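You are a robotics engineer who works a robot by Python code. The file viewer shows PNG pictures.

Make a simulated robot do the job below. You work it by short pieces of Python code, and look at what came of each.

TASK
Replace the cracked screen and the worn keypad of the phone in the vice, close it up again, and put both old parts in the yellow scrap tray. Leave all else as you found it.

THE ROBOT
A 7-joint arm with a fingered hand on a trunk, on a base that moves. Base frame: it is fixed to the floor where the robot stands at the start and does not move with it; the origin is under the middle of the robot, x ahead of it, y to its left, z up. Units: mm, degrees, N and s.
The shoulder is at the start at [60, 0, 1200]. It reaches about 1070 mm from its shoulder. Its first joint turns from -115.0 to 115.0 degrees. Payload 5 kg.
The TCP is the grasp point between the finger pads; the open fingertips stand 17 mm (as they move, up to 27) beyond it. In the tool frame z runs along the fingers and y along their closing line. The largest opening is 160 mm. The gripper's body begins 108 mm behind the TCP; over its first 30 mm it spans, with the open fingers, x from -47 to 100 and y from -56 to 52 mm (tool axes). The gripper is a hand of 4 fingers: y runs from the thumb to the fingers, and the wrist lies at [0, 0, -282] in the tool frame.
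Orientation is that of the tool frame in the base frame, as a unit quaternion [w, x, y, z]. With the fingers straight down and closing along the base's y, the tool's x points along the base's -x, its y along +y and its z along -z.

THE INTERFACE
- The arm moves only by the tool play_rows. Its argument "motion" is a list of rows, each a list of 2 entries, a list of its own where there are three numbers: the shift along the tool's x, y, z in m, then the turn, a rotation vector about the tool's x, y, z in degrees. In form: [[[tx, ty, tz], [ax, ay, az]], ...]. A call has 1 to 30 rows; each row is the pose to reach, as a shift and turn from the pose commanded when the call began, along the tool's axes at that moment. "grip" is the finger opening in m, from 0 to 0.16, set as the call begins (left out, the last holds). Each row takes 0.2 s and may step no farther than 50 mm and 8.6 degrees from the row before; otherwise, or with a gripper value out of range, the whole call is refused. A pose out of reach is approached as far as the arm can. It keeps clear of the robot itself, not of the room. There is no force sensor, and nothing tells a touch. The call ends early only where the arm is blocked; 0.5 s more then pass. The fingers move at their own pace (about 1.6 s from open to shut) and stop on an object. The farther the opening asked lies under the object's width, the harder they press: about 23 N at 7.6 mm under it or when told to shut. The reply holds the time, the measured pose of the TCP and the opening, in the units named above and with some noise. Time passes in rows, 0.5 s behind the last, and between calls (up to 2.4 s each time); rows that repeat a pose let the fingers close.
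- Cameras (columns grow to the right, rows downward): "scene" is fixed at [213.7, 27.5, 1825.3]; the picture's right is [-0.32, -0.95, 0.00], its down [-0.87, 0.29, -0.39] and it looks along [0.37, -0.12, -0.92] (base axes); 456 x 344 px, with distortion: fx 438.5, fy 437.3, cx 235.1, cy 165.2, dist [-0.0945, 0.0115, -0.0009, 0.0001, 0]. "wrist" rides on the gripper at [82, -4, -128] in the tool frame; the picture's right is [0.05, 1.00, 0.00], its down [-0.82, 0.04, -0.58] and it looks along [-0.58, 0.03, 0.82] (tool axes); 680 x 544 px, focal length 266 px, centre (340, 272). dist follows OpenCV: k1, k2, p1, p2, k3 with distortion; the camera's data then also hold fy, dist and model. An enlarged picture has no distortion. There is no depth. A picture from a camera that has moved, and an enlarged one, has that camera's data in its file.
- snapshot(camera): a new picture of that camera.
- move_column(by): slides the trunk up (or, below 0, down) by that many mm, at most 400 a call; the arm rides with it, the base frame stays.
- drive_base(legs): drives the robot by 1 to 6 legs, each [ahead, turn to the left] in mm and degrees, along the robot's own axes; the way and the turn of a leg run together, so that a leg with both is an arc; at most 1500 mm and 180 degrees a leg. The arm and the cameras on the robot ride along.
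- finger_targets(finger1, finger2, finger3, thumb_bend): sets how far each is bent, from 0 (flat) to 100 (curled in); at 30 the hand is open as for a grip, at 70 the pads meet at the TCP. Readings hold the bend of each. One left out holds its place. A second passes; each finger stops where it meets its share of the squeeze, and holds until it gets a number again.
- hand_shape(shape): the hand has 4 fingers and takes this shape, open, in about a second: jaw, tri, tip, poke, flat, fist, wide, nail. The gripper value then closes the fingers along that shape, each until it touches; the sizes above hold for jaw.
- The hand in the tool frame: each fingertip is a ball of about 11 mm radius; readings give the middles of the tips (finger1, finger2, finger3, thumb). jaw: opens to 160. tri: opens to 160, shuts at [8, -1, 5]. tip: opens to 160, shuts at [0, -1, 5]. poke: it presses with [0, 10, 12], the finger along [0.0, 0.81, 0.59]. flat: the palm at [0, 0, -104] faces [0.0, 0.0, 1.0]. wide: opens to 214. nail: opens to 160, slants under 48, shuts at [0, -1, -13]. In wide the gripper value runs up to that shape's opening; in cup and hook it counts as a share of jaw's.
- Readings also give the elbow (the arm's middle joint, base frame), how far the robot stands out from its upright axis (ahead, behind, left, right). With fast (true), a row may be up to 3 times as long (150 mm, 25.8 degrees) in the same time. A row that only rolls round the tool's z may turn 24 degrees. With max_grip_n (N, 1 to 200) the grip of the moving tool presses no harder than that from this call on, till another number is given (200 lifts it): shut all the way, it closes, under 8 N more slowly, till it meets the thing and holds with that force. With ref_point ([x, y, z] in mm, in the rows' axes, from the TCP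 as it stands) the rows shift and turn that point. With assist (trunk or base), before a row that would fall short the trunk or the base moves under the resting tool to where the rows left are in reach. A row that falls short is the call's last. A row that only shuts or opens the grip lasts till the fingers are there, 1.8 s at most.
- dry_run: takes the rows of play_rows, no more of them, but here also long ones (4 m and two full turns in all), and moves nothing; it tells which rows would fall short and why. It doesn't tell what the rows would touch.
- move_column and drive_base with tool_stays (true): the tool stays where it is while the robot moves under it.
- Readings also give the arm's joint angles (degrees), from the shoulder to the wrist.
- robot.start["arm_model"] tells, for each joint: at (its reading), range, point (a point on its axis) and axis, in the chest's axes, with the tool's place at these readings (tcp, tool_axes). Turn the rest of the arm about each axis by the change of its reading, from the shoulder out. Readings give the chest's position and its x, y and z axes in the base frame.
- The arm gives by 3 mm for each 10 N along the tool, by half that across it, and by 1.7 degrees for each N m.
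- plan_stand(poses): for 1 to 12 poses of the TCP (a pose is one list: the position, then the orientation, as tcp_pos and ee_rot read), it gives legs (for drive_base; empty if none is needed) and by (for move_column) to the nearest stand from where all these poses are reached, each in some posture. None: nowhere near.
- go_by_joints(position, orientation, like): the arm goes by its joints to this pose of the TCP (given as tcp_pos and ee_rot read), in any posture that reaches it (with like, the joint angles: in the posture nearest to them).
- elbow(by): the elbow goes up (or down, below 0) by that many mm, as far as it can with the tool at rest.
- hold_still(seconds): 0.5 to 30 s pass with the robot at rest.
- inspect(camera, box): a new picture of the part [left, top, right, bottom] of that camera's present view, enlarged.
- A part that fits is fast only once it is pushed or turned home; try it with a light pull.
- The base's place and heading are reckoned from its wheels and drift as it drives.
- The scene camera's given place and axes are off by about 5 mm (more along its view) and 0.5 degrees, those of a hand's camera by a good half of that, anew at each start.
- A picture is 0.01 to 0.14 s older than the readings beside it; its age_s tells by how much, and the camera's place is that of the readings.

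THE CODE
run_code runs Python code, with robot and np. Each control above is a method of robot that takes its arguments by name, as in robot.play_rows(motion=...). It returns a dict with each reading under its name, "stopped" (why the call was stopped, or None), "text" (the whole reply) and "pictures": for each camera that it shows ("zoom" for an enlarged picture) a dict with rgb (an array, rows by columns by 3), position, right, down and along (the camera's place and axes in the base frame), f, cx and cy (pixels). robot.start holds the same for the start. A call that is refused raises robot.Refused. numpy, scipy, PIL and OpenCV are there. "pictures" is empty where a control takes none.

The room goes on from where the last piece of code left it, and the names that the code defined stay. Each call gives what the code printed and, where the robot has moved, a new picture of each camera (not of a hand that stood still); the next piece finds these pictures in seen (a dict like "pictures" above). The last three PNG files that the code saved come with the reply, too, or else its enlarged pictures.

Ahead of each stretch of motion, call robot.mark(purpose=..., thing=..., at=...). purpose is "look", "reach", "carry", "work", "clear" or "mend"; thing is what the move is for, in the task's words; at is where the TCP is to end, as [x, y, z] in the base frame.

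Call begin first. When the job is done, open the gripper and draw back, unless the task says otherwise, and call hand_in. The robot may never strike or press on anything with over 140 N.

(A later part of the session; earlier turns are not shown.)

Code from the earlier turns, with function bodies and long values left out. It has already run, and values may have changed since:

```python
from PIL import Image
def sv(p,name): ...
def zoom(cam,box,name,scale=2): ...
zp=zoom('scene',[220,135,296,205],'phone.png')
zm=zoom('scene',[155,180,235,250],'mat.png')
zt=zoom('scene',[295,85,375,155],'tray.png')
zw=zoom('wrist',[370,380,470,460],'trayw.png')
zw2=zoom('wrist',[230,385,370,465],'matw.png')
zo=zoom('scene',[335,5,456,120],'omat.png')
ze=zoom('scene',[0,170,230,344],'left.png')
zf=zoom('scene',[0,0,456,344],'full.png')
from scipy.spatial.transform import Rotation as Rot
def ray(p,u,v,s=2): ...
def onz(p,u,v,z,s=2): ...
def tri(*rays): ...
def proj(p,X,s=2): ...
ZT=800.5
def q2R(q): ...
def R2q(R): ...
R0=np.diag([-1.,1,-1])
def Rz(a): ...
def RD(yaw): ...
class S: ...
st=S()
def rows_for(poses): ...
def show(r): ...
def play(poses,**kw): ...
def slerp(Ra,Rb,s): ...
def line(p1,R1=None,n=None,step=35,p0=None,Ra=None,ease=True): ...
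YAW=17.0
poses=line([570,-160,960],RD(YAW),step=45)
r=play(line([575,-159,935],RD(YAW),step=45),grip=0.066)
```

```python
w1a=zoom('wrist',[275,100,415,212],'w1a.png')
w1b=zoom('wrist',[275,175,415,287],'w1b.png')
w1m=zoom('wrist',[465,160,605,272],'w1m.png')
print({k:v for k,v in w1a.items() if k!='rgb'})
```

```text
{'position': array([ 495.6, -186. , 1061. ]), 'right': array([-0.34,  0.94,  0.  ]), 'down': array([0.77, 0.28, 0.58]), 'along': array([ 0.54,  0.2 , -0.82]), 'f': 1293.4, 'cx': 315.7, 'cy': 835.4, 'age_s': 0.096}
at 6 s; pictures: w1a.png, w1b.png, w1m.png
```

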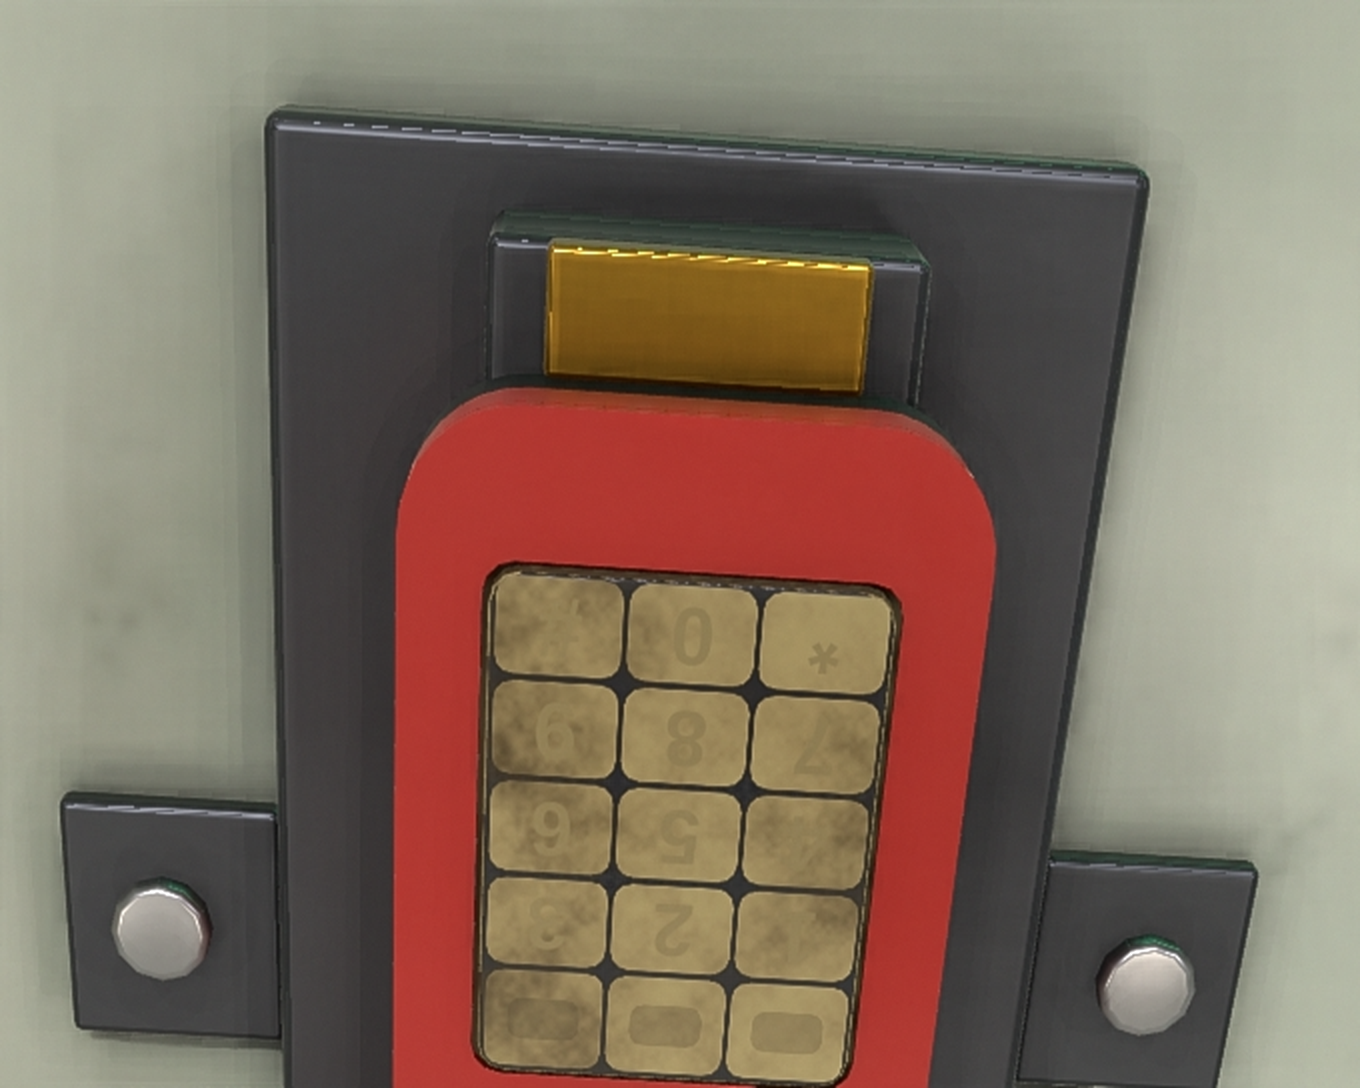

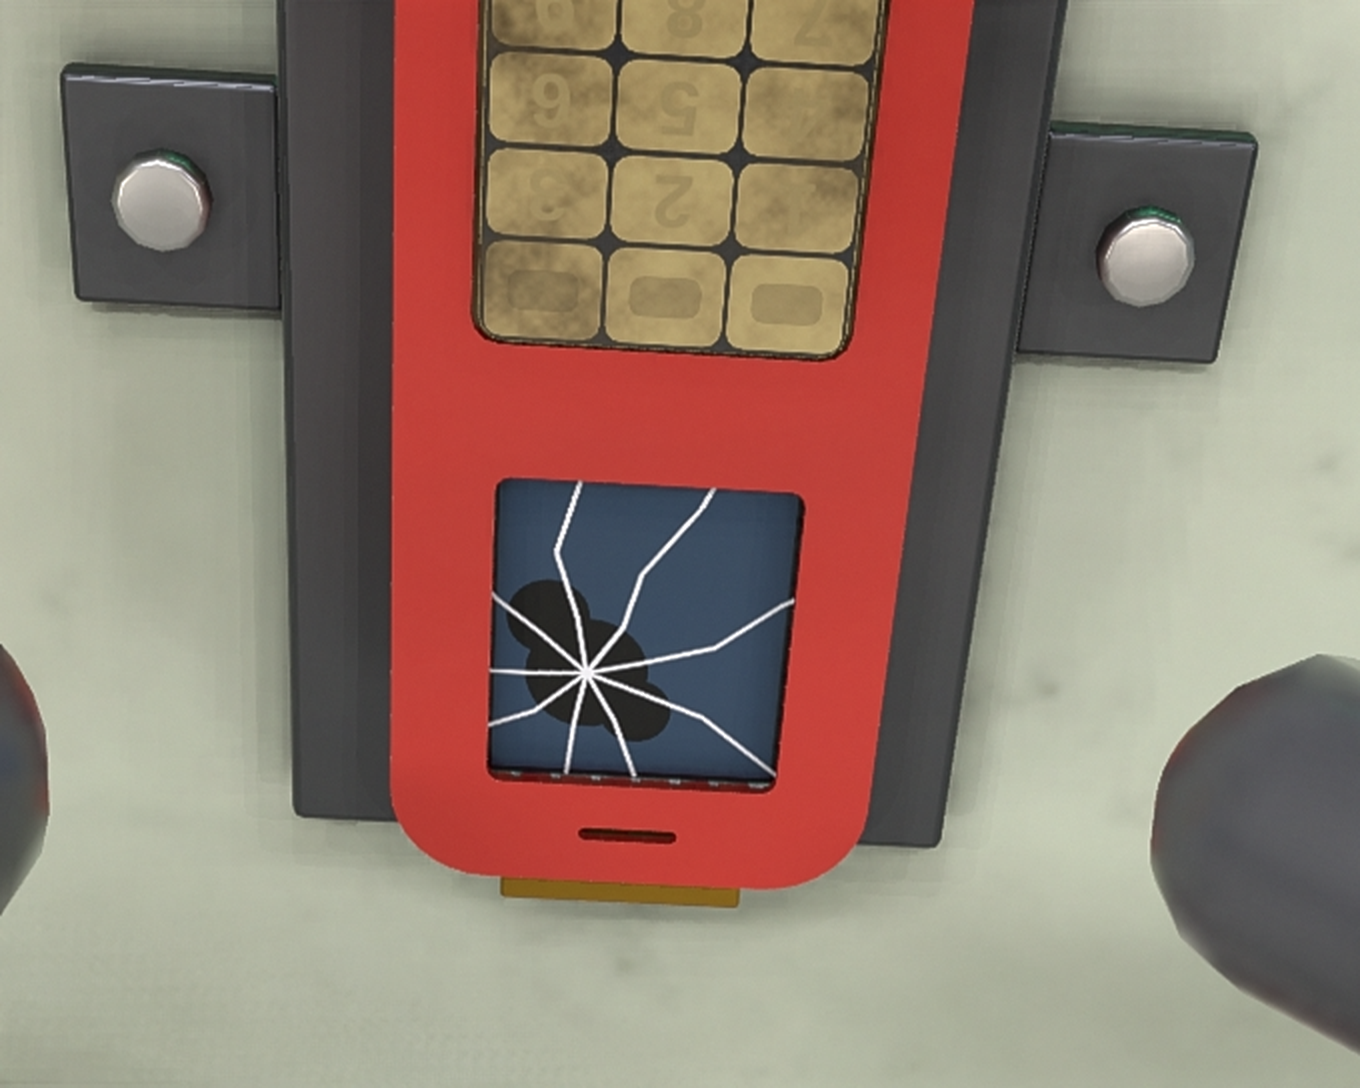

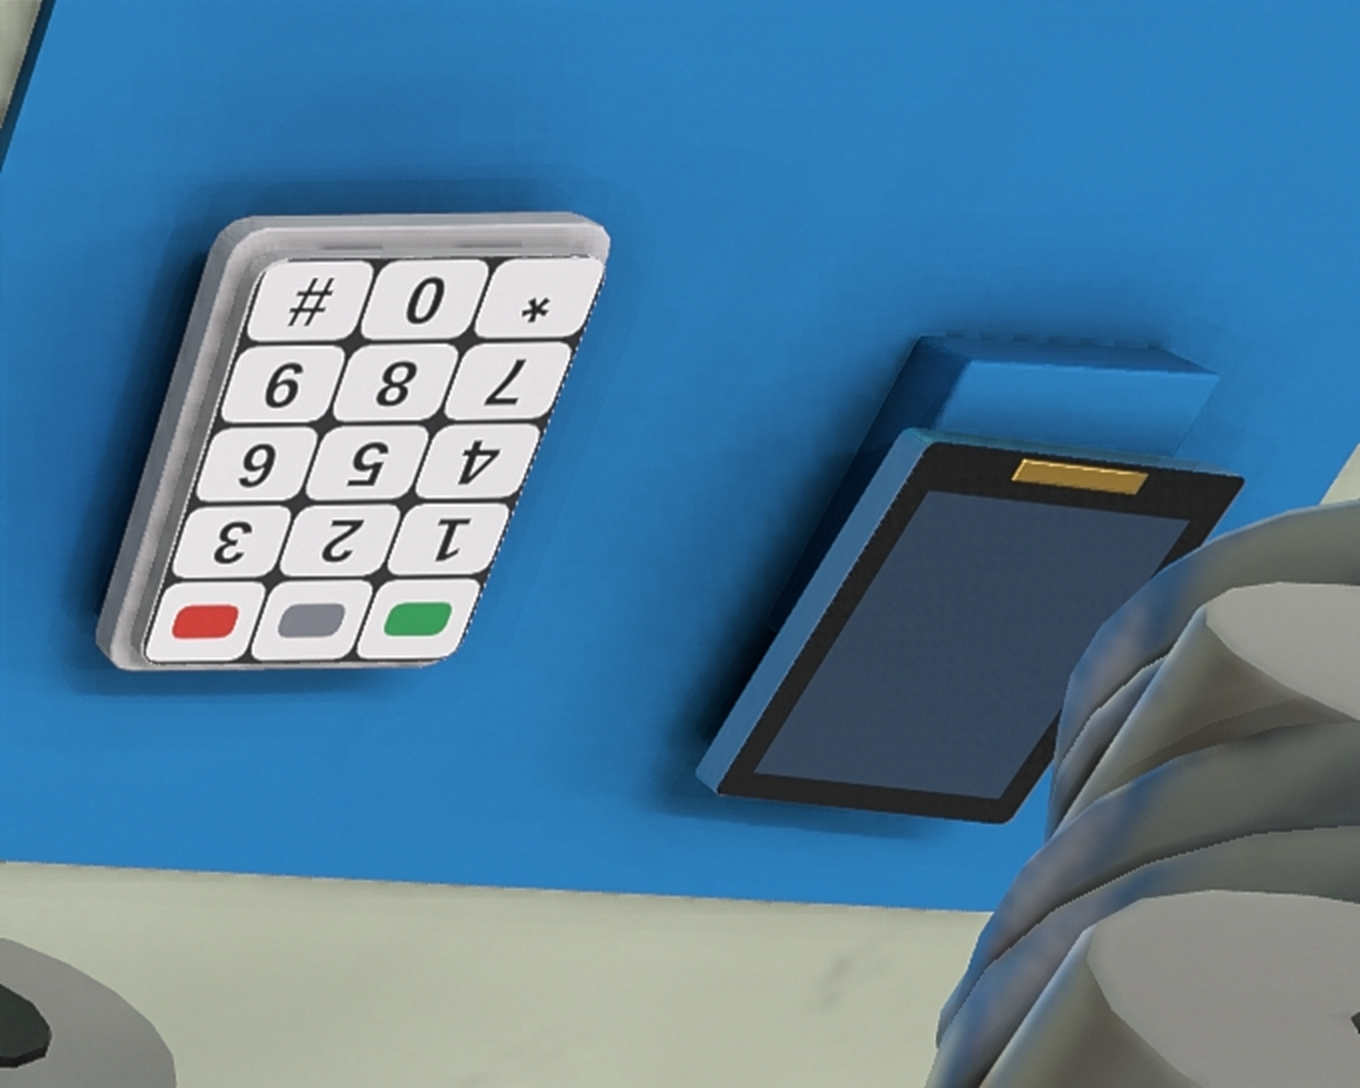

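```python
w1f=zoom('wrist',[220,200,470,320],'w1f.png')
w1g=zoom('wrist',[290,315,430,427],'w1g.png')
s1=zoom('scene',[200,110,320,210],'s1.png')
```

```text
at 6 s; pictures: w1f.png, w1g.png, s1.png
```

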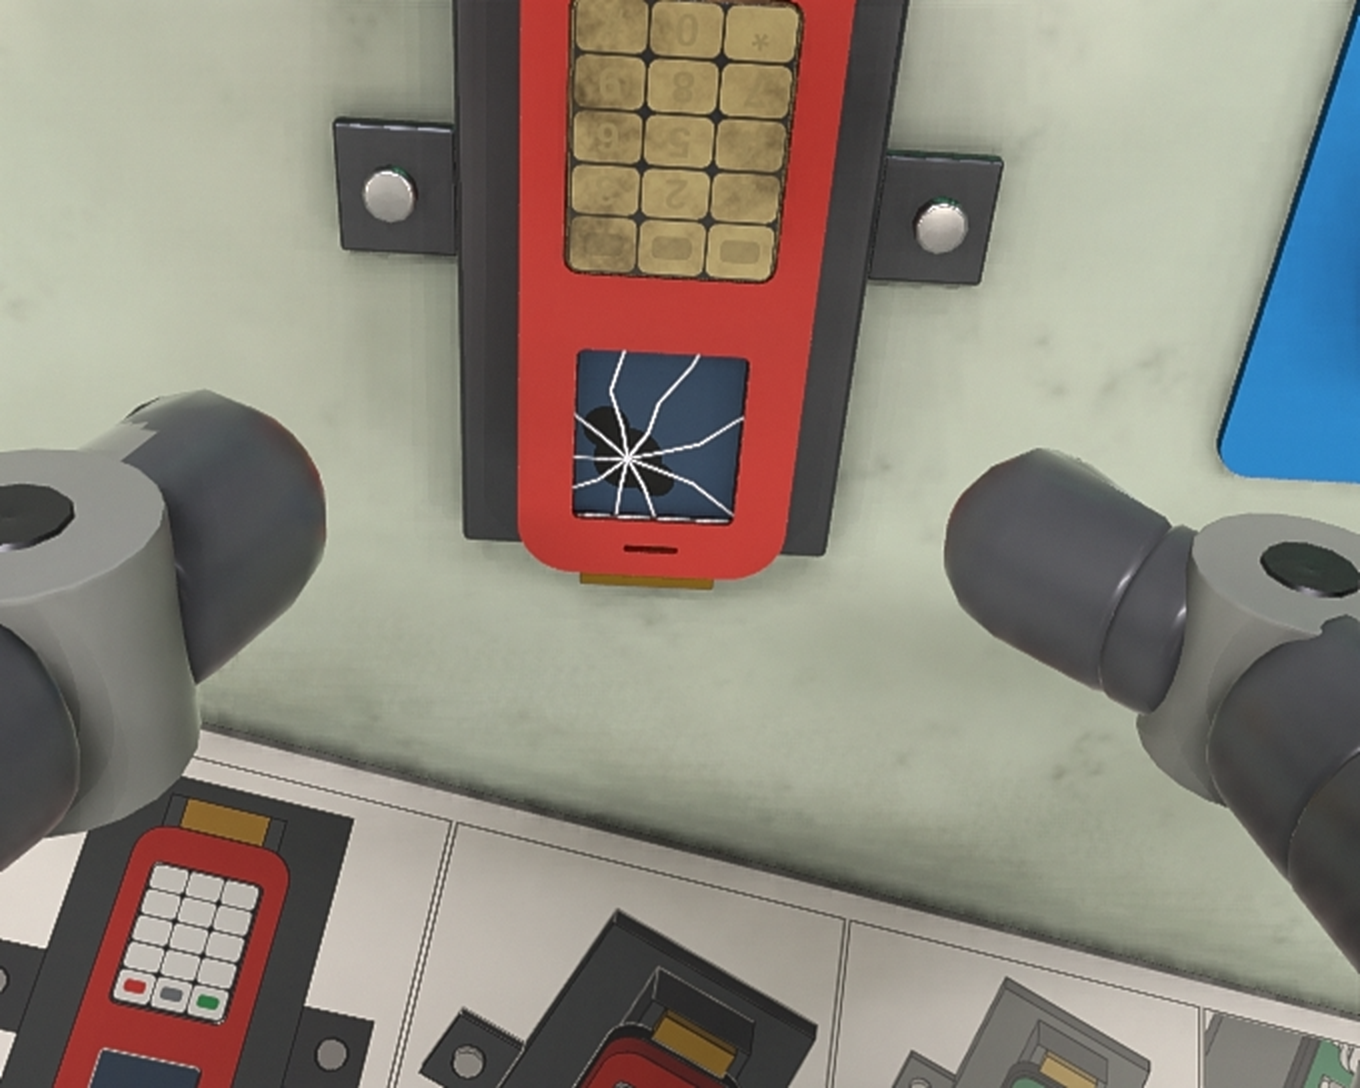

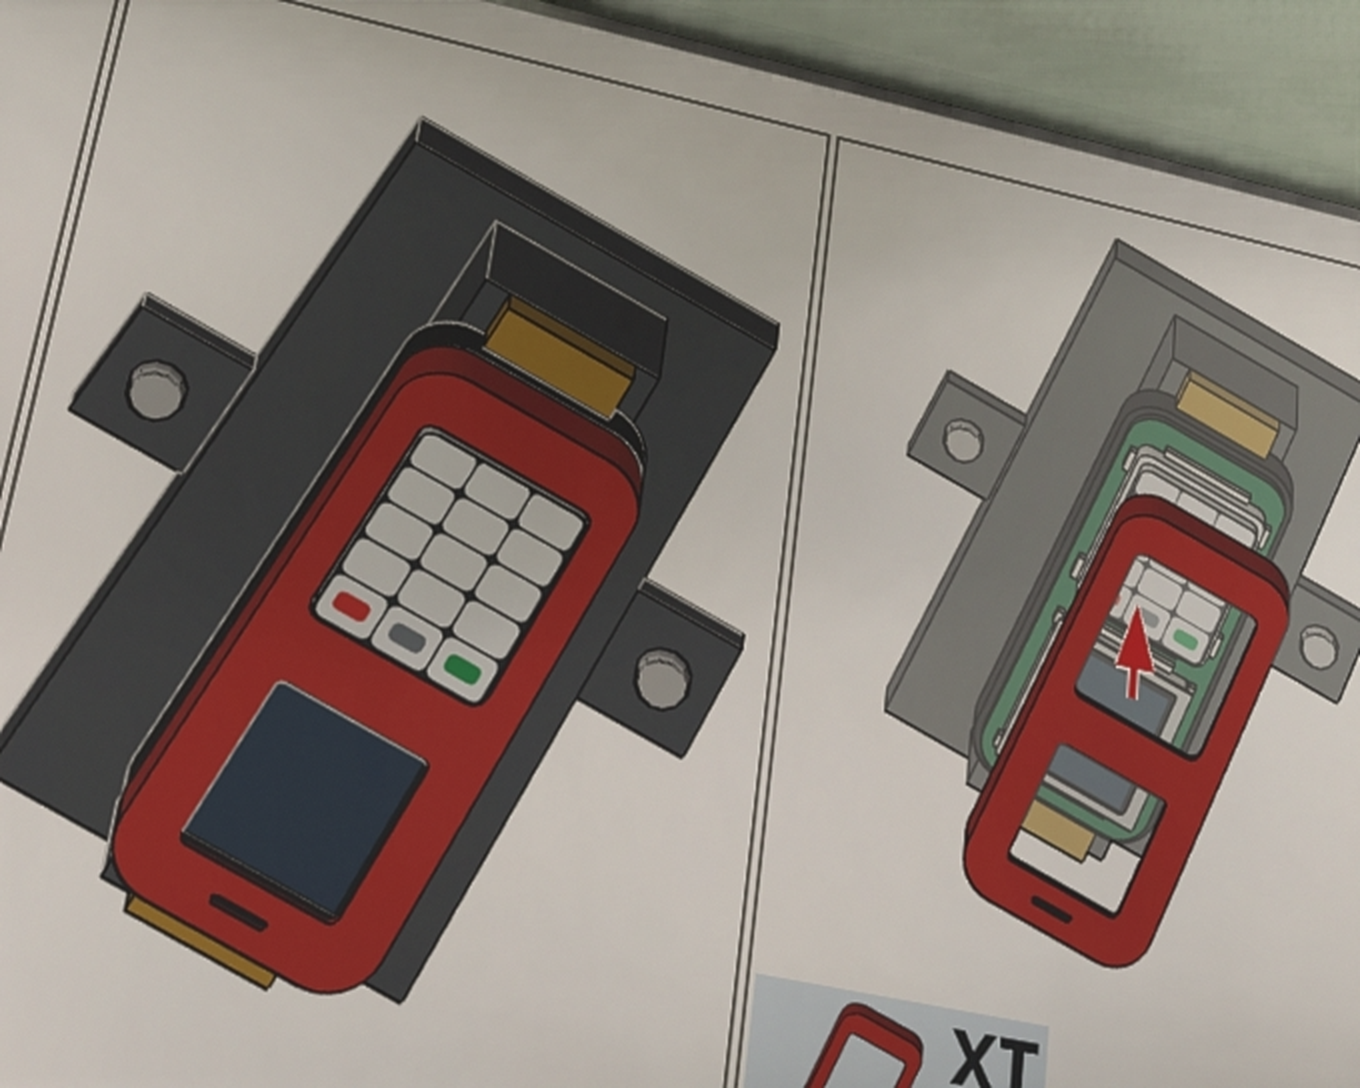

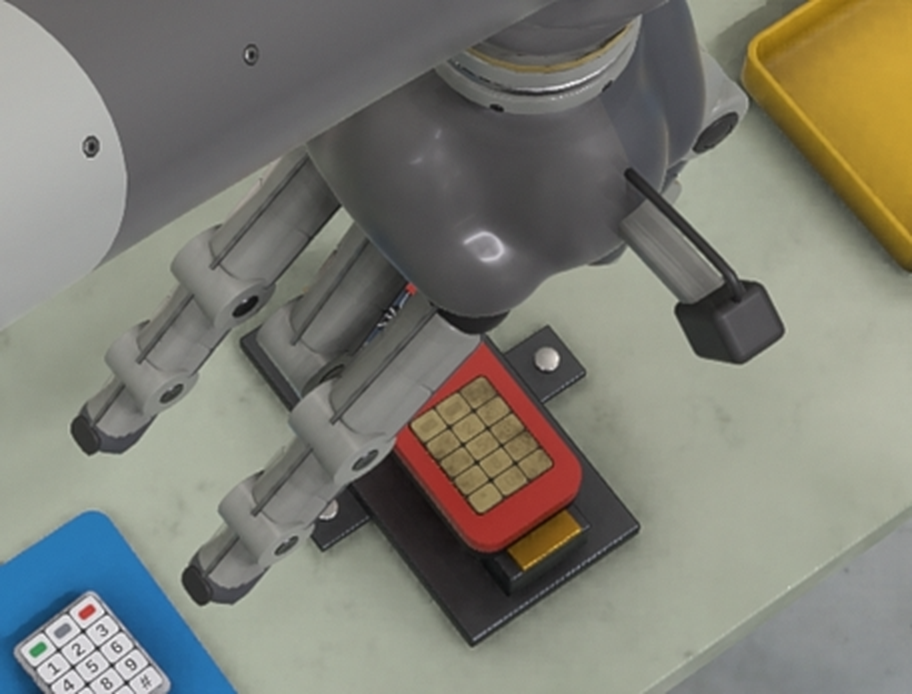

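```python
import cv2
from scipy.optimize import least_squares
def tag(p,r):
    p['tp']=np.array(r['tcp_pos'],float); p['tR']=q2R(r['ee_rot']); return p
for p in (zw,zw2): p['kind']='w'; p['vid']=0
for p in (w1a,w1b,w1m,w1f,w1g): p['kind']='w'; p['vid']=1
for p in (zp,zm,zt,zo,zf,ze): p['kind']='s'; p['vid']=-1
def camR(p): return np.stack([p['right'],p['down'],p['along']],1)
Rt=q2R(st.last['ee_rot']); tp=np.array(st.last['tcp_pos'])
print('mount',Rt.T@(w1a['position']-tp)); np.set_printoptions(precision=4); print(Rt.T@camR(w1a)); 
Rt0=q2R(robot.start['ee_rot']); print(Rt0.T@(zw['position']-robot.start['tcp_pos'])); print(Rt0.T@camR(zw)); np.set_printoptions(precision=2)
obs={
'mc1':[(zo,460,644),(zw2,1080,415)],'mc2':[(zo,786,418),(zw2,262,520)],'red':[(zo,580,460),(zw2,700,589)],'grey':[(zo,471,539),(zw2,966,554)],'scr':[(zo,754,298),(zw2,220,650)],
'pa':[(zp,168,238),(w1b,940,846)],'pb':[(zp,402,86),(w1b,296,815)],'pc':[(zp,739,502),(w1a,270,122)],'pd':[(zp,499,665),(w1a,1146,180)],
'sL':[(zp,288,477),(w1a,1146,990)],'sR':[(zp,606,264),(w1a,161,932)],'crack':[(zp,392,210),(w1b,587,673)],
'slot':[(zp,336,165),(w1b,627,835)],
'win1':[(zp,305,213),(w1b,774,794)],'win2':[(zp,399,155),(w1b,487,779)],'win3':[(zp,473,251),(w1b,497,477)],'win4':[(zp,382,311),(w1b,805,494)],
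'kx1':[(zp,466,364),(w1a,731,976)],'kx2':[(zp,505,339),(w1a,610,969)],'kx3':[(zp,526,444),(w1a,755,692)],'kx4':[(zp,565,418),(w1a,622,684)],
'green':[(zm,502,235),(w1m,417,619)],'redk':[(zm,572,181),(w1m,205,621)],'star':[(zm,583,333),(w1m,535,307)],'hash':[(zm,656,280),(w1m,310,301)],
'nb':[(zm,314,274),(w1m,719,793)],'na':[(zm,194,345),(w1m,1005,823)],'nd':[(zm,275,478),(w1m,1244,478)],'ntab':[(zm,330,438),(w1m,1080,477)],
}
for k,o in obs.items(): print(k,tri(*[ray(*x) for x in o]))
im=cv2.resize(w1f['rgb'],None,fx=2,fy=2)
for t in (st.last['fingertips'][1],st.last['fingertips'][3]):
    X=tp+Rt@np.array(t); 
    d=X-w1f['position']; D=np.linalg.norm(d); d/=D
    e1=np.cross(d,[0,0,1]);e1/=np.linalg.norm(e1);e2=np.cross(d,e1)
    pts=[proj(w1f,X+11*(e1*np.cos(a)+e2*np.sin(a))) for a in np.linspace(0,6.3,60)]
    cv2.polylines(im,[np.array(pts).astype(np.int32)],True,(0,255,0),1)
Image.fromarray(im).save('tips.png')
```

```text
mount [  82.5    -2.69 -127.16]
[[ 0.0516 -0.8159 -0.5759]
 [ 0.9987  0.0413  0.0309]
 [-0.0014 -0.5767  0.8169]]
[  83.2554   -4.7446 -127.6435]
[[ 0.0516 -0.8139 -0.5786]
 [ 0.9987  0.0439  0.0275]
 [ 0.003  -0.5793  0.8151]]
mc1 (array([ 628.85, -576.91,  804.17]), [1.29, 1.29])
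mc2 (array([ 691.92, -784.59,  804.22]), [0.72, 0.72])
red (array([ 696.47, -670.43,  816.16]), [0.59, 0.59])
grey (array([ 674.09, -602.26,  815.71]), [0.09, 0.09])
scr (array([ 758.26, -803.32,  807.27]), [0.42, 0.42])
pa (array([636.65, -98.35, 815.22]), [1.58, 1.58])
pb (array([ 658.94, -168.9 ,  813.16]), [1.95, 1.95])
pc (array([ 521.13, -206.66,  829.89]), [1.03, 1.03])
pd (array([ 502.61, -138.96,  820.59]), [0.05, 0.05])
sL (array([ 565.94, -106.83,  815.72]), [0.87, 0.87])
sR (array([ 588.55, -198.62,  829.71]), [1.78, 1.78])
crack (array([ 612.6 , -149.17,  846.63]), [1.94, 1.94])
slot (array([ 628.27, -139.72,  847.23]), [2.08, 2.08])
win1 (array([ 617.71, -128.12,  849.11]), [1.9, 1.9])
win2 (array([ 625.16, -155.08,  849.47]), [1.86, 1.86])
win3 (array([ 594.09, -163.78,  851.18]), [1.81, 1.81])
win4 (array([ 586.06, -137.45,  851.67]), [1.69, 1.69])
kx1 (array([ 565.93, -151.95,  854.3 ]), [1.23, 1.23])
kx2 (array([ 567.14, -162.13,  859.27]), [1.33, 1.33])
kx3 (array([ 542.95, -158.53,  854.59]), [0.08, 0.08])
kx4 (array([ 544.71, -168.79,  859.22]), [0.04, 0.04])
green (array([545.35,   5.81, 822.84]), [0.52, 0.52])
redk (array([552.76, -14.45, 823.49]), [0.69, 0.69])
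star (array([515.59,  -5.59, 823.  ]), [0.26, 0.26])
hash (array([522.24, -26.32, 824.07]), [0.39, 0.39])
nb (array([551.48,  52.1 , 819.72]), [0.51, 0.51])
na (array([544.  ,  84.62, 818.7 ]), [0.32, 0.32])
nd (array([505.9 ,  74.85, 819.22]), [0.21, 0.21])
ntab (array([511.25,  59.69, 819.09]), [0.16, 0.16])
at 6 s; pictures: tips.png
```

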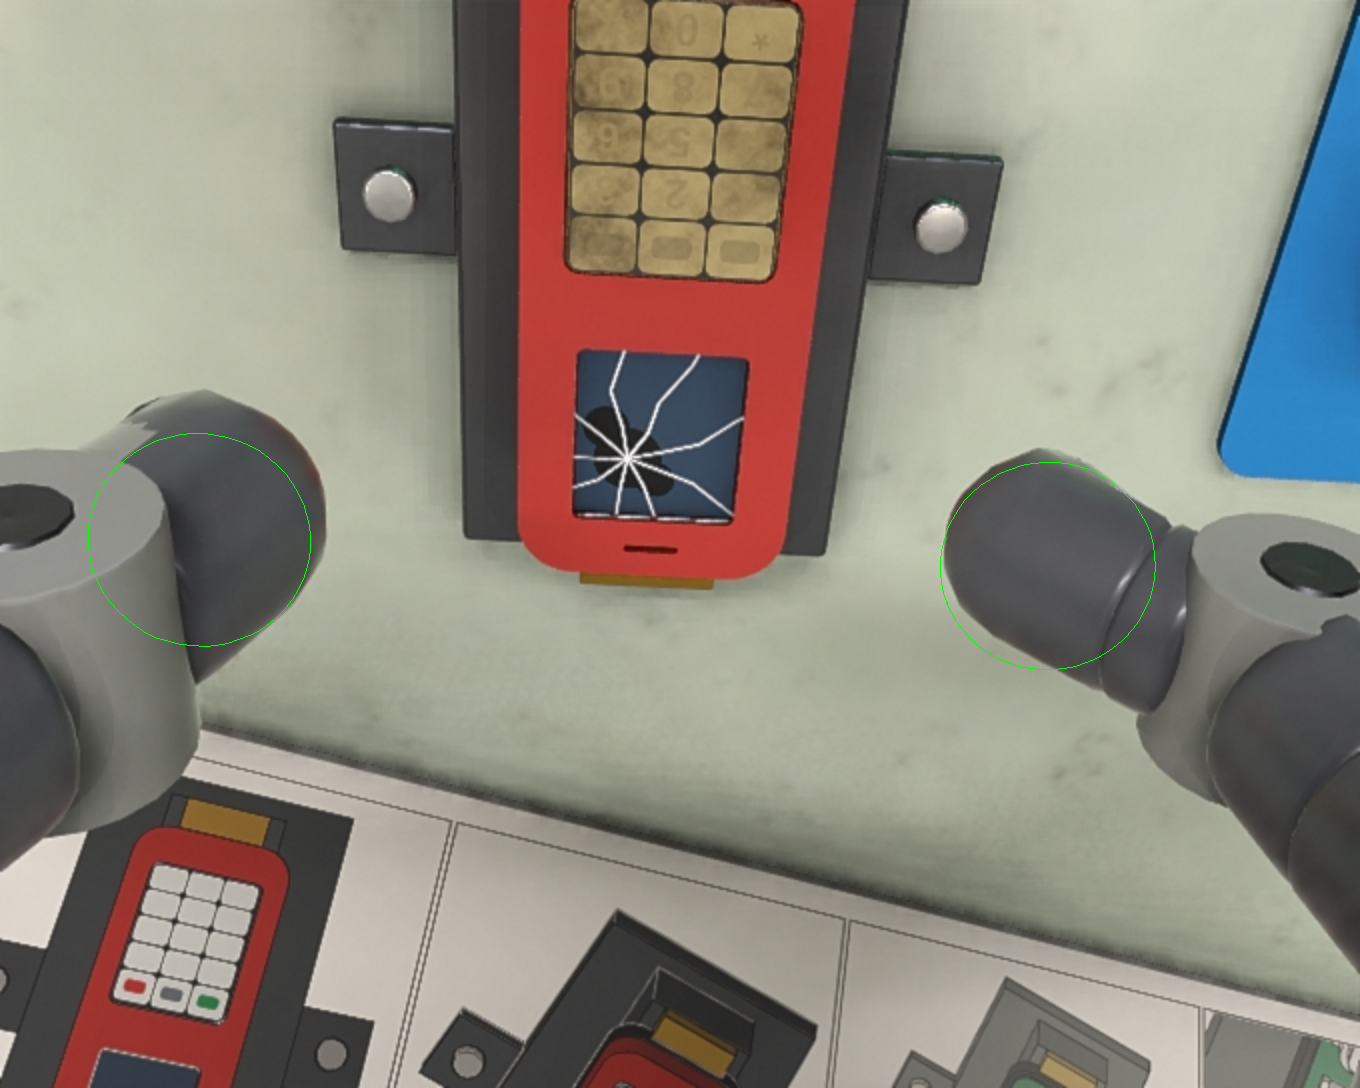

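```python
np.set_printoptions(precision=4)
print(st.R.T@(w1a['position']-st.p)); print(st.R.T@camR(w1a))
print(R0.T@(zw['position']-np.array([70.3,-607.4,1003.2]))); print(R0.T@camR(zw))
np.set_printoptions(precision=2)
MOUNT_R=R0.T@camR(zw); u_,_,vt_=np.linalg.svd(MOUNT_R); MOUNT_R=u_@vt_
def corr(p,x):
    # x: scene dpos(3) drot(3, cam axes), wrist dpos(3, cam axes) drot(3, cam axes)
    C=camR(p); q=dict(p)
    e=x[:6] if p['kind']=='s' else x[6:12]
    q['position']=np.array(p['position'])+C@e[:3]
    C2=C@Rot.from_rotvec(np.radians(e[3:])).as_matrix()
    q['right'],q['down'],q['along']=C2[:,0],C2[:,1],C2[:,2]
    return q
def BA(obs,groups,extra=None,x0=None,verbose=True):
    keys=list(obs); X0=np.array([tri(*[ray(*x) for x in obs[k]])[0] for k in keys])
    vids=sorted({o[0]['vid'] for k in keys for o in obs[k] if o[0]['vid']>=0})
    def res(v):
        x=v[:12]; X=v[12:12+3*len(keys)].reshape(-1,3); dv=v[12+3*len(keys):].reshape(-1,3); out=[]
        cache={}
        for k,P in zip(keys,X):
            for p,u,w in obs[k]:
                if id(p) not in cache:
                    q=corr(p,x)
                    if p['vid']>=0: q['position']=q['position']+dv[vids.index(p['vid'])]
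                    cache[id(p)]=q
                out+=list((proj(cache[id(p)],P)-[u,w])/(1.5 if p['kind']=='s' else 2.5))
        out+=list(x/np.array([4,4,7,.4,.4,.4,2,2,3,.25,.25,.25]))
        out+=list(dv.ravel()/0.15)
        for g in groups:
            z=np.array([X[keys.index(k),2] for k in g]); out+=list((z-z.mean())/0.15)
        if extra: out+=list(extra(x,dict(zip(keys,X))))
        return np.array(out)
    v0=np.r_[np.zeros(12) if x0 is None else x0,X0.ravel(),np.zeros(3*len(vids))]
    s=least_squares(res,v0,loss='soft_l1',f_scale=2)
    cov=np.linalg.inv(s.jac.T@s.jac); sd=np.sqrt(np.diag(cov))
    X=s.x[12:12+3*len(keys)].reshape(-1,3)
    if verbose:
        print('rms',np.sqrt(np.mean(s.fun**2)),'cal',s.x[:12],'sd',sd[:12]); print('dv',s.x[12+3*len(keys):])
        for i,k in enumerate(keys): print(k,X[i],sd[12+3*i:15+3*i])
    return s.x[:12],dict(zip(keys,X))
groups=[['mc1','mc2'],['pa','pb','pc','pd'],['sL','sR'],['win1','win2','win3','win4','slot'],['kx1','kx2','kx3','kx4'],['green','redk','star','hash'],['nb','na','nd']]
cal,PT=BA(obs,groups)
```

```text
[  83.8246   -2.6059 -126.    ]
[[ 0.05   -0.8149 -0.5775]
 [ 0.9988  0.0402  0.0297]
 [-0.001  -0.5783  0.8158]]
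[  82.4   -4.2 -127.4]
[[ 0.0516 -0.8151 -0.577 ]
 [ 0.9987  0.0427  0.0291]
 [ 0.0009 -0.5778  0.8162]]
rms 0.5048961054645955 cal [-2.03  1.14 -2.26 -0.19 -0.05  0.01 -0.74 -0.39 -0.47  0.11  0.27 -0.19] sd [3.16 3.24 5.41 0.19 0.2  0.15 1.95 1.91 2.92 0.18 0.21 0.15]
dv [-0.    0.01 -0.    0.   -0.01  0.  ]
mc1 [ 625.13 -573.05  803.77] [2.94 3.15 3.47]
mc2 [ 687.97 -779.8   803.79] [3.44 3.66 3.48]
red [ 692.64 -666.12  815.68] [3.2  3.43 3.56]
grey [ 670.55 -598.26  815.23] [3.12 3.32 3.56]
scr [ 753.85 -798.03  807.06] [3.51 3.76 3.71]
pa [637.7  -95.3  807.62] [2.93 2.46 3.69]
pb [ 659.37 -167.02  807.61] [3.08 2.38 3.69]
pc [ 523.5  -208.21  807.62] [2.49 2.22 3.69]
pd [ 501.97 -136.85  807.62] [2.39 2.24 3.69]
sL [ 566.77 -103.72  804.9 ] [2.61 2.37 3.81]
sR [ 595.63 -199.87  804.91] [2.79 2.3  3.82]
crack [ 614.5  -147.1   837.24] [2.82 2.29 3.66]
slot [ 629.12 -137.49  840.51] [2.84 2.32 3.46]
win1 [ 619.32 -125.5   840.54] [2.78 2.33 3.45]
win2 [ 627.3  -153.09  840.54] [2.83 2.3  3.46]
win3 [ 596.16 -162.31  840.51] [2.69 2.25 3.46]
win4 [ 587.97 -135.02  840.53] [2.64 2.28 3.45]
kx1 [ 568.08 -150.13  841.16] [2.58 2.23 3.47]
kx2 [ 571.13 -160.57  841.2 ] [2.6  2.23 3.48]
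kx3 [ 544.83 -157.06  841.15] [2.49 2.2  3.47]
kx4 [ 547.96 -167.7   841.18] [2.51 2.2  3.48]
green [544.13  10.21 816.97] [2.47 2.66 3.58]
redk [551.85 -10.14 816.98] [2.51 2.59 3.58]
star [513.98  -1.35 816.96] [2.37 2.59 3.58]
hash [520.93 -22.05 816.99] [2.4  2.51 3.58]
nb [549.99  56.89 814.56] [2.51 2.85 3.69]
na [542.16  89.3  814.51] [2.48 3.01 3.7 ]
nd [503.61  79.68 814.55] [2.35 2.93 3.7 ]
ntab [509.16  64.41 814.25] [2.36 2.88 3.7 ]
at 6 s; pictures: none, as the robot has not moved
```

```python
t1=zoom('wrist',[385,225,485,305],'t1.png')
t2=zoom('wrist',[190,220,290,300],'t2.png')
t3=zoom('scene',[200,150,260,200],'t3.png',3)
def to_tool(p,u,v,x):
    o,d=ray(p,u,v); o=st.R.T@(o-st.last['tcp_pos']); d=st.R.T@d
    return o+d*(x-o[0])/d[0]
for x in (8,10,12): print(x,'f2 dip',to_tool(w1f,1310,568,x),'thumb dip',to_tool(w1f,15,513,x))
for x in (0,3,6): print(x,'f2 peak',to_tool(w1f,1040,450,x),'thumb peak',to_tool(w1f,205,390,x))
```

```text
8 f2 dip [  8.    65.21 -10.05] thumb dip [  8.   -59.07  -9.87]
10 f2 dip [ 10.    63.4  -13.18] thumb dip [ 10.   -57.56 -13.  ]
12 f2 dip [ 12.    61.59 -16.31] thumb dip [ 12.   -56.05 -16.14]
0 f2 peak [ 0.   48.44 26.27] thumb peak [ -0.   -52.74  32.21]
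3 f2 peak [ 3.   46.6  20.71] thumb peak [  3.   -50.92  26.43]
6 f2 peak [ 6.   44.75 15.16] thumb peak [  6.   -49.1   20.66]
at 6 s; pictures: t1.png, t2.png, t3.png
```

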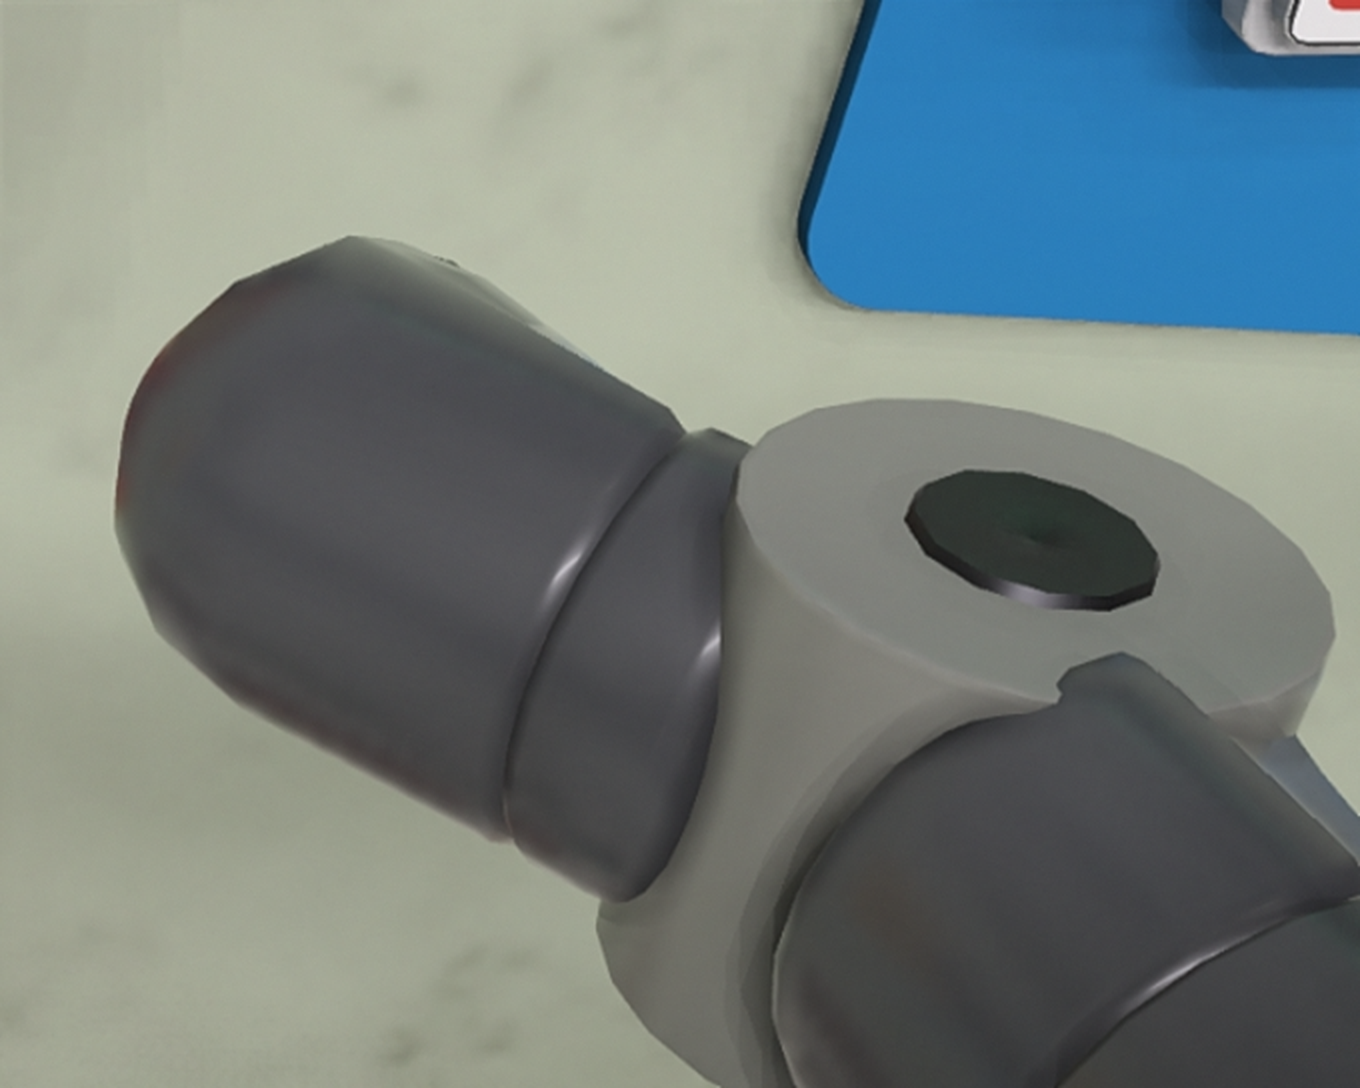

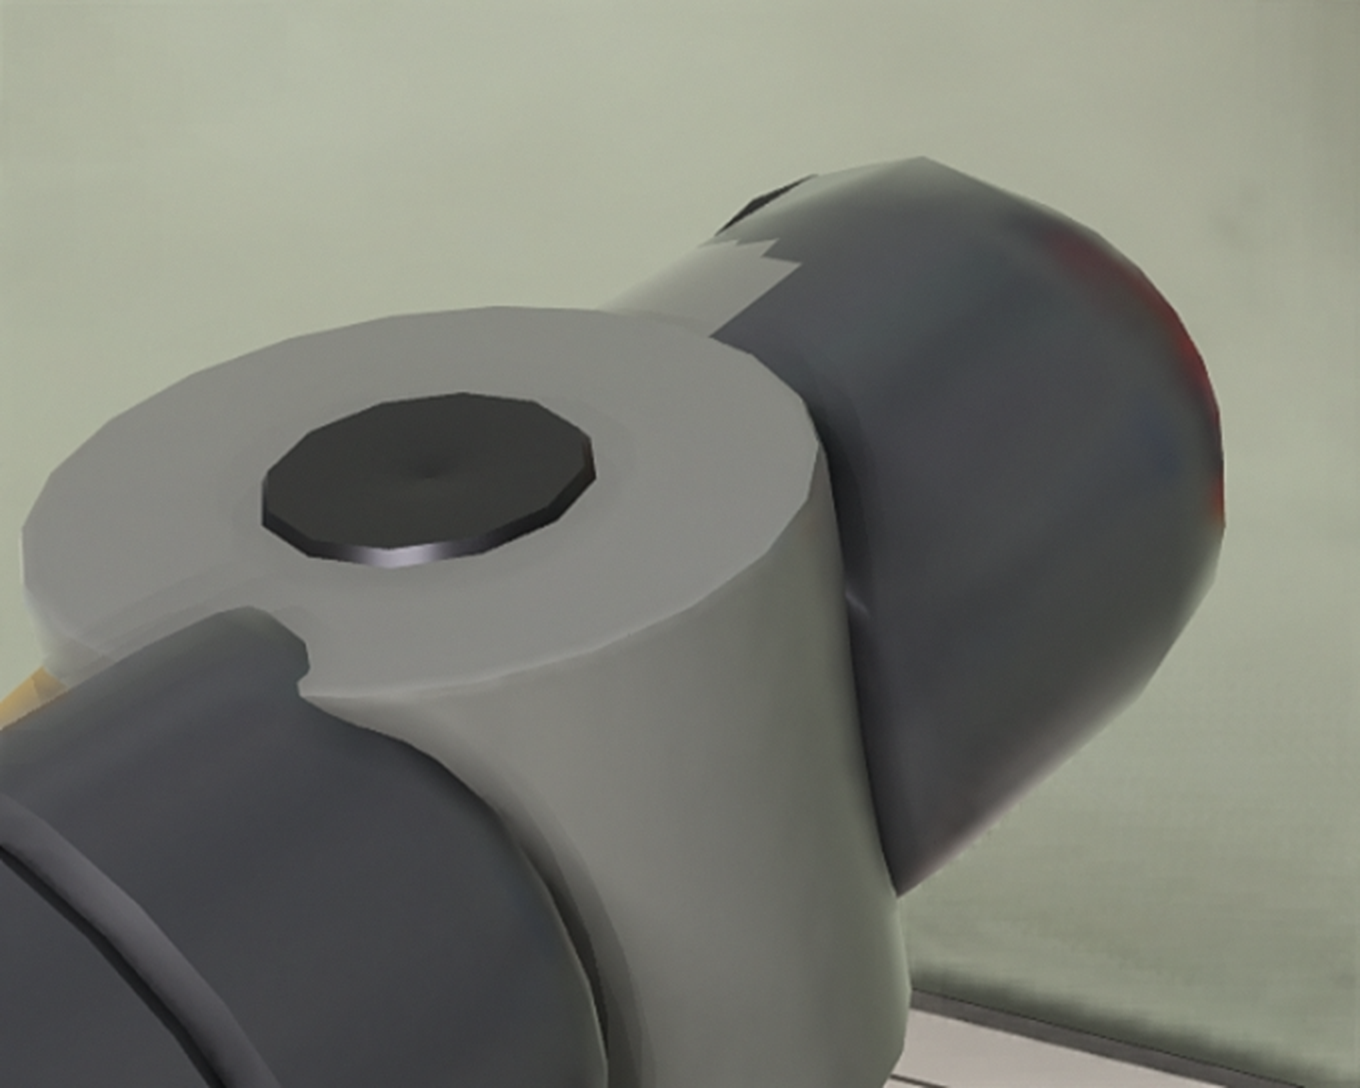

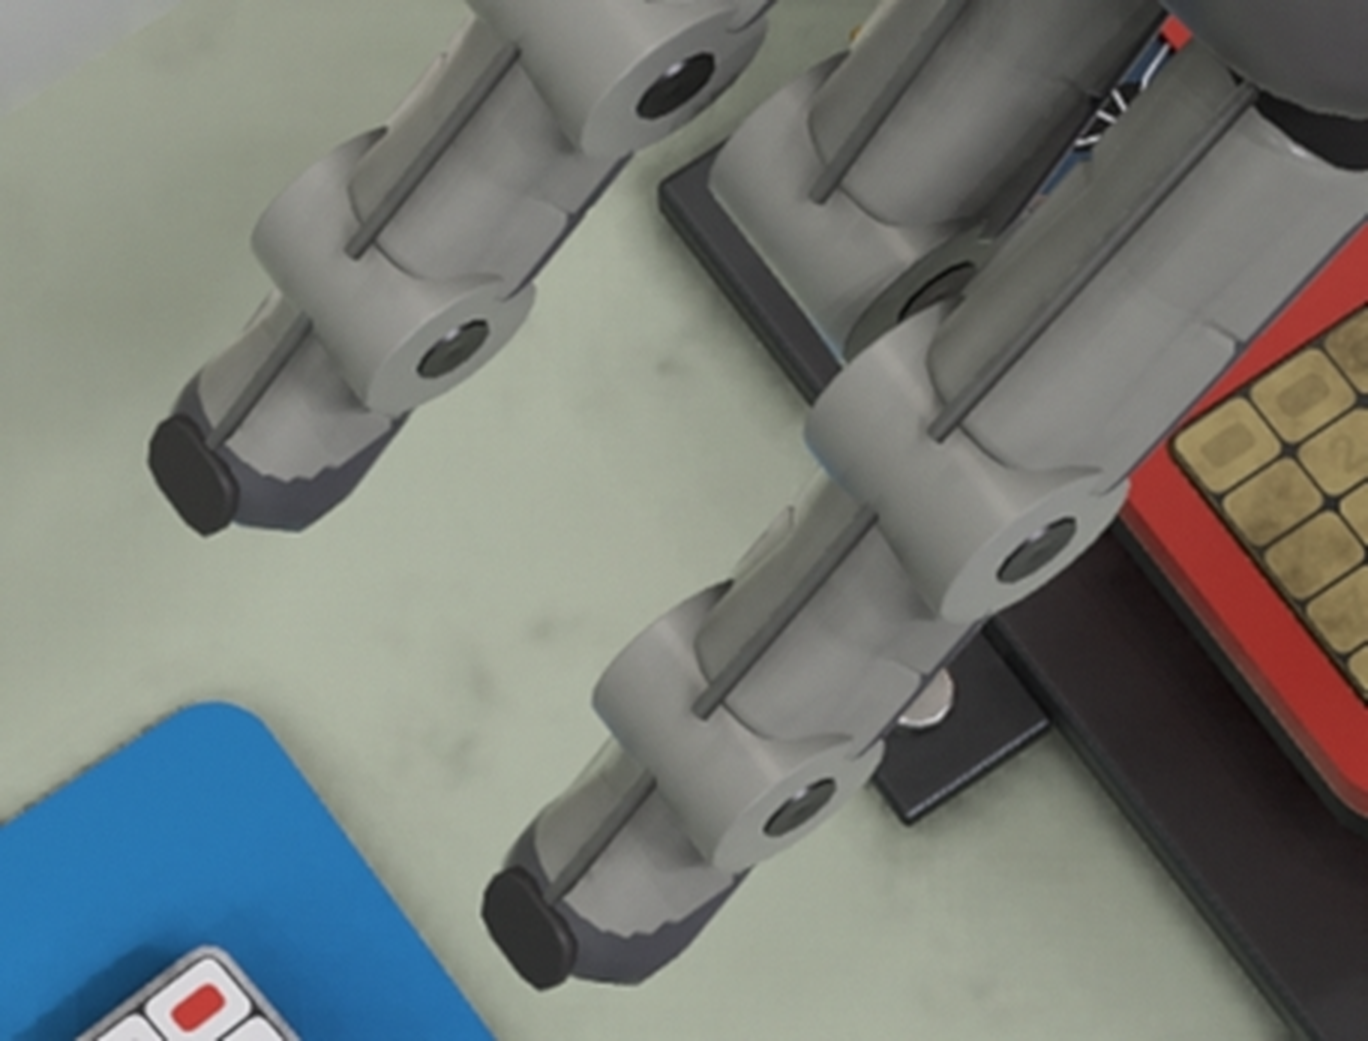

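```python
def rect(p,z,c,yaw,L=70,W=35,res=8,use_cal=True):
    q=corr(p,cal) if use_cal else p
    a=np.arange(int(2*L*res)); b=np.arange(int(2*W*res))
    U=L-(a+0.5)/res; V=W-(b+0.5)/res   # rows: +u up ; cols: +v left
    UU,VV=np.meshgrid(U,V,indexing='ij'); R=Rz(yaw)
    X=np.array([c[0],c[1],z])+UU[...,None]*R[:,0]+VV[...,None]*R[:,1]
    uv=proj(q,X,1)-0.5
    return cv2.remap(p['rgb'],uv[...,0].astype(np.float32),uv[...,1].astype(np.float32),cv2.INTER_CUBIC)
def grid(im,L,W,res,stepmm=10):
    im=im.copy(); ov=im.copy()
    for u in range(-int(L//stepmm)*stepmm,int(L)+1,stepmm):
        y=int((L-u)*res); cv2.line(ov,(0,y),(im.shape[1],y),(0,255,255),1); cv2.putText(im,str(u),(2,y-2),0,0.4,(255,255,0),1)
    for v in range(-int(W//stepmm)*stepmm,int(W)+1,stepmm):
        x=int((W-v)*res); cv2.line(ov,(x,0),(x,im.shape[0]),(0,255,255),1); cv2.putText(im,str(v),(x+2,12),0,0.4,(255,255,0),1)
    return cv2.addWeighted(im,0.7,ov,0.3,0)
C0=np.array([580.5,-152.0]); 
A=rect(w1a,840.5,C0,YAW); B=rect(w1b,840.5,C0,YAW); M=np.where(A.sum(2,keepdims=True)>0,A,B); M[:600]=B[:600]
Sx=rect(zp,840.5,C0,YAW)
Image.fromarray(np.hstack([grid(M,70,35,8),grid(Sx,70,35,8)])).save('rect.png')
def redmask(im):
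    f=im.astype(float); return (f[...,0]>1.8*f[...,1])&(f[...,0]>1.8*f[...,2])&(f[...,0]>90)
m=redmask(M)
for u in (45,30,15,0,-15,-30,-42):
    row=np.where(m[int((70-u)*8)])[0]; l,r_=35-row[0]/8,35-(row[-1]+1)/8; print(u,l,r_,'mid',(l+r_)/2,'w',l-r_)
for v in (10,0,-10):
    col=np.where(m[:,int((35-v)*8)])[0]; print(v,70-col[0]/8,70-(col[-1]+1)/8)
```

```text
45 23.875 -24.5 mid -0.3125 w 48.375
30 23.875 -24.375 mid -0.25 w 48.25
15 23.875 -24.375 mid -0.25 w 48.25
0 24.0 -24.375 mid -0.1875 w 48.375
-15 24.0 -24.25 mid -0.125 w 48.25
-30 24.0 -24.125 mid -0.0625 w 48.125
-42 24.125 -24.125 mid 0.0 w 48.25
10 56.625 -56.875
0 56.625 -56.875
-10 56.5 -57.0
at 6 s; pictures: rect.png
```

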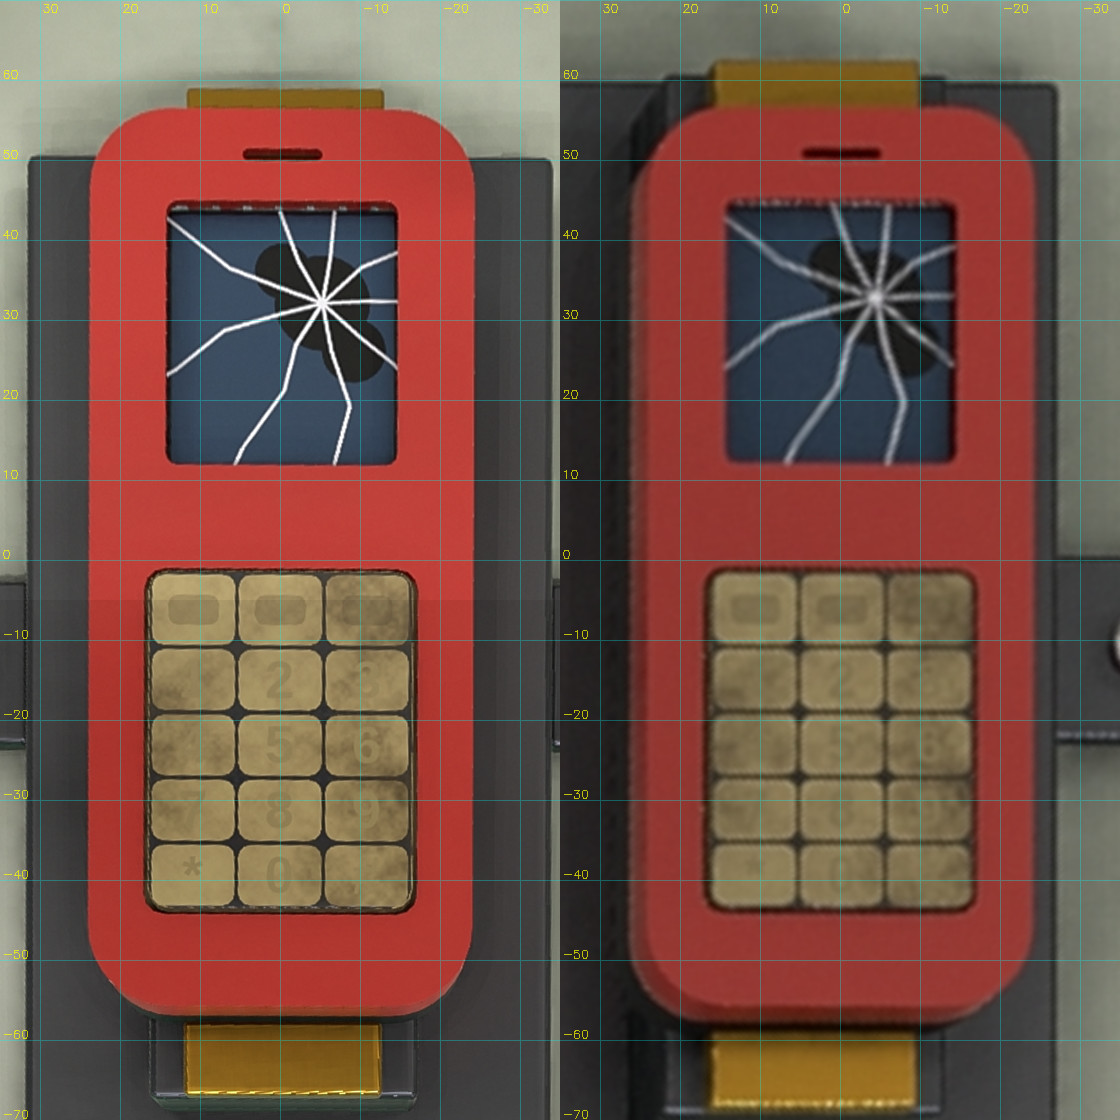

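```python
YAW=16.8
C0=np.array([581.0,-152.05])
robot.mark(purpose='reach',thing='front cover of the phone',at=[581,-152,837])
r=play(line([581.5,-151.5,868],RD(YAW),n=6),grip=0.060)
VID=[1]
def wz(box,name=None,new=False):
    if new: VID[0]+=1
    r=robot.inspect(camera='wrist',box=box); p=r['pictures']['zoom']; p['kind']='w'; p['vid']=VID[0]; p['tcp']=np.array(r['tcp_pos']) if 'tcp_pos' in r else None
    if name:
        im=Image.fromarray(p['rgb']); im.resize((im.width*2,im.height*2),Image.LANCZOS).save(name)
    return p
w2a=wz([250,110,440,262],'w2a.png',new=True)
w2b=wz([250,190,440,342],'w2b.png')
print(st.R.T@(w2a['position']-st.p), w2a['position'], w2a['tcp'])
print(np.degrees(Rot.from_matrix(camR(w2a)@MOUNT_R.T@st.R.T).as_rotvec()))
```

```text
t 7.5 tcp [582.1, -151.5, 869.6] cmd [ 581.5 -151.5  868. ] err [0.6 0.  1.6] roterr [0.11 0.02 0.11] gap 59.0 stopped None
   tips [[29.9, 125.1, -15.2], [-0.3, 39.5, -3.6], [-30.6, 123.3, -15.0], [-0.2, -42.2, -4.3]] bend [1.0, 57.0, 2.0, 43.0]
[  81.16   -1.72 -129.4 ] [ 504.3 -176.6  997.4] None
[0.06 0.1  0.12]
at 8 s; pictures: scene, wrist, w2a.png, w2b.png
```

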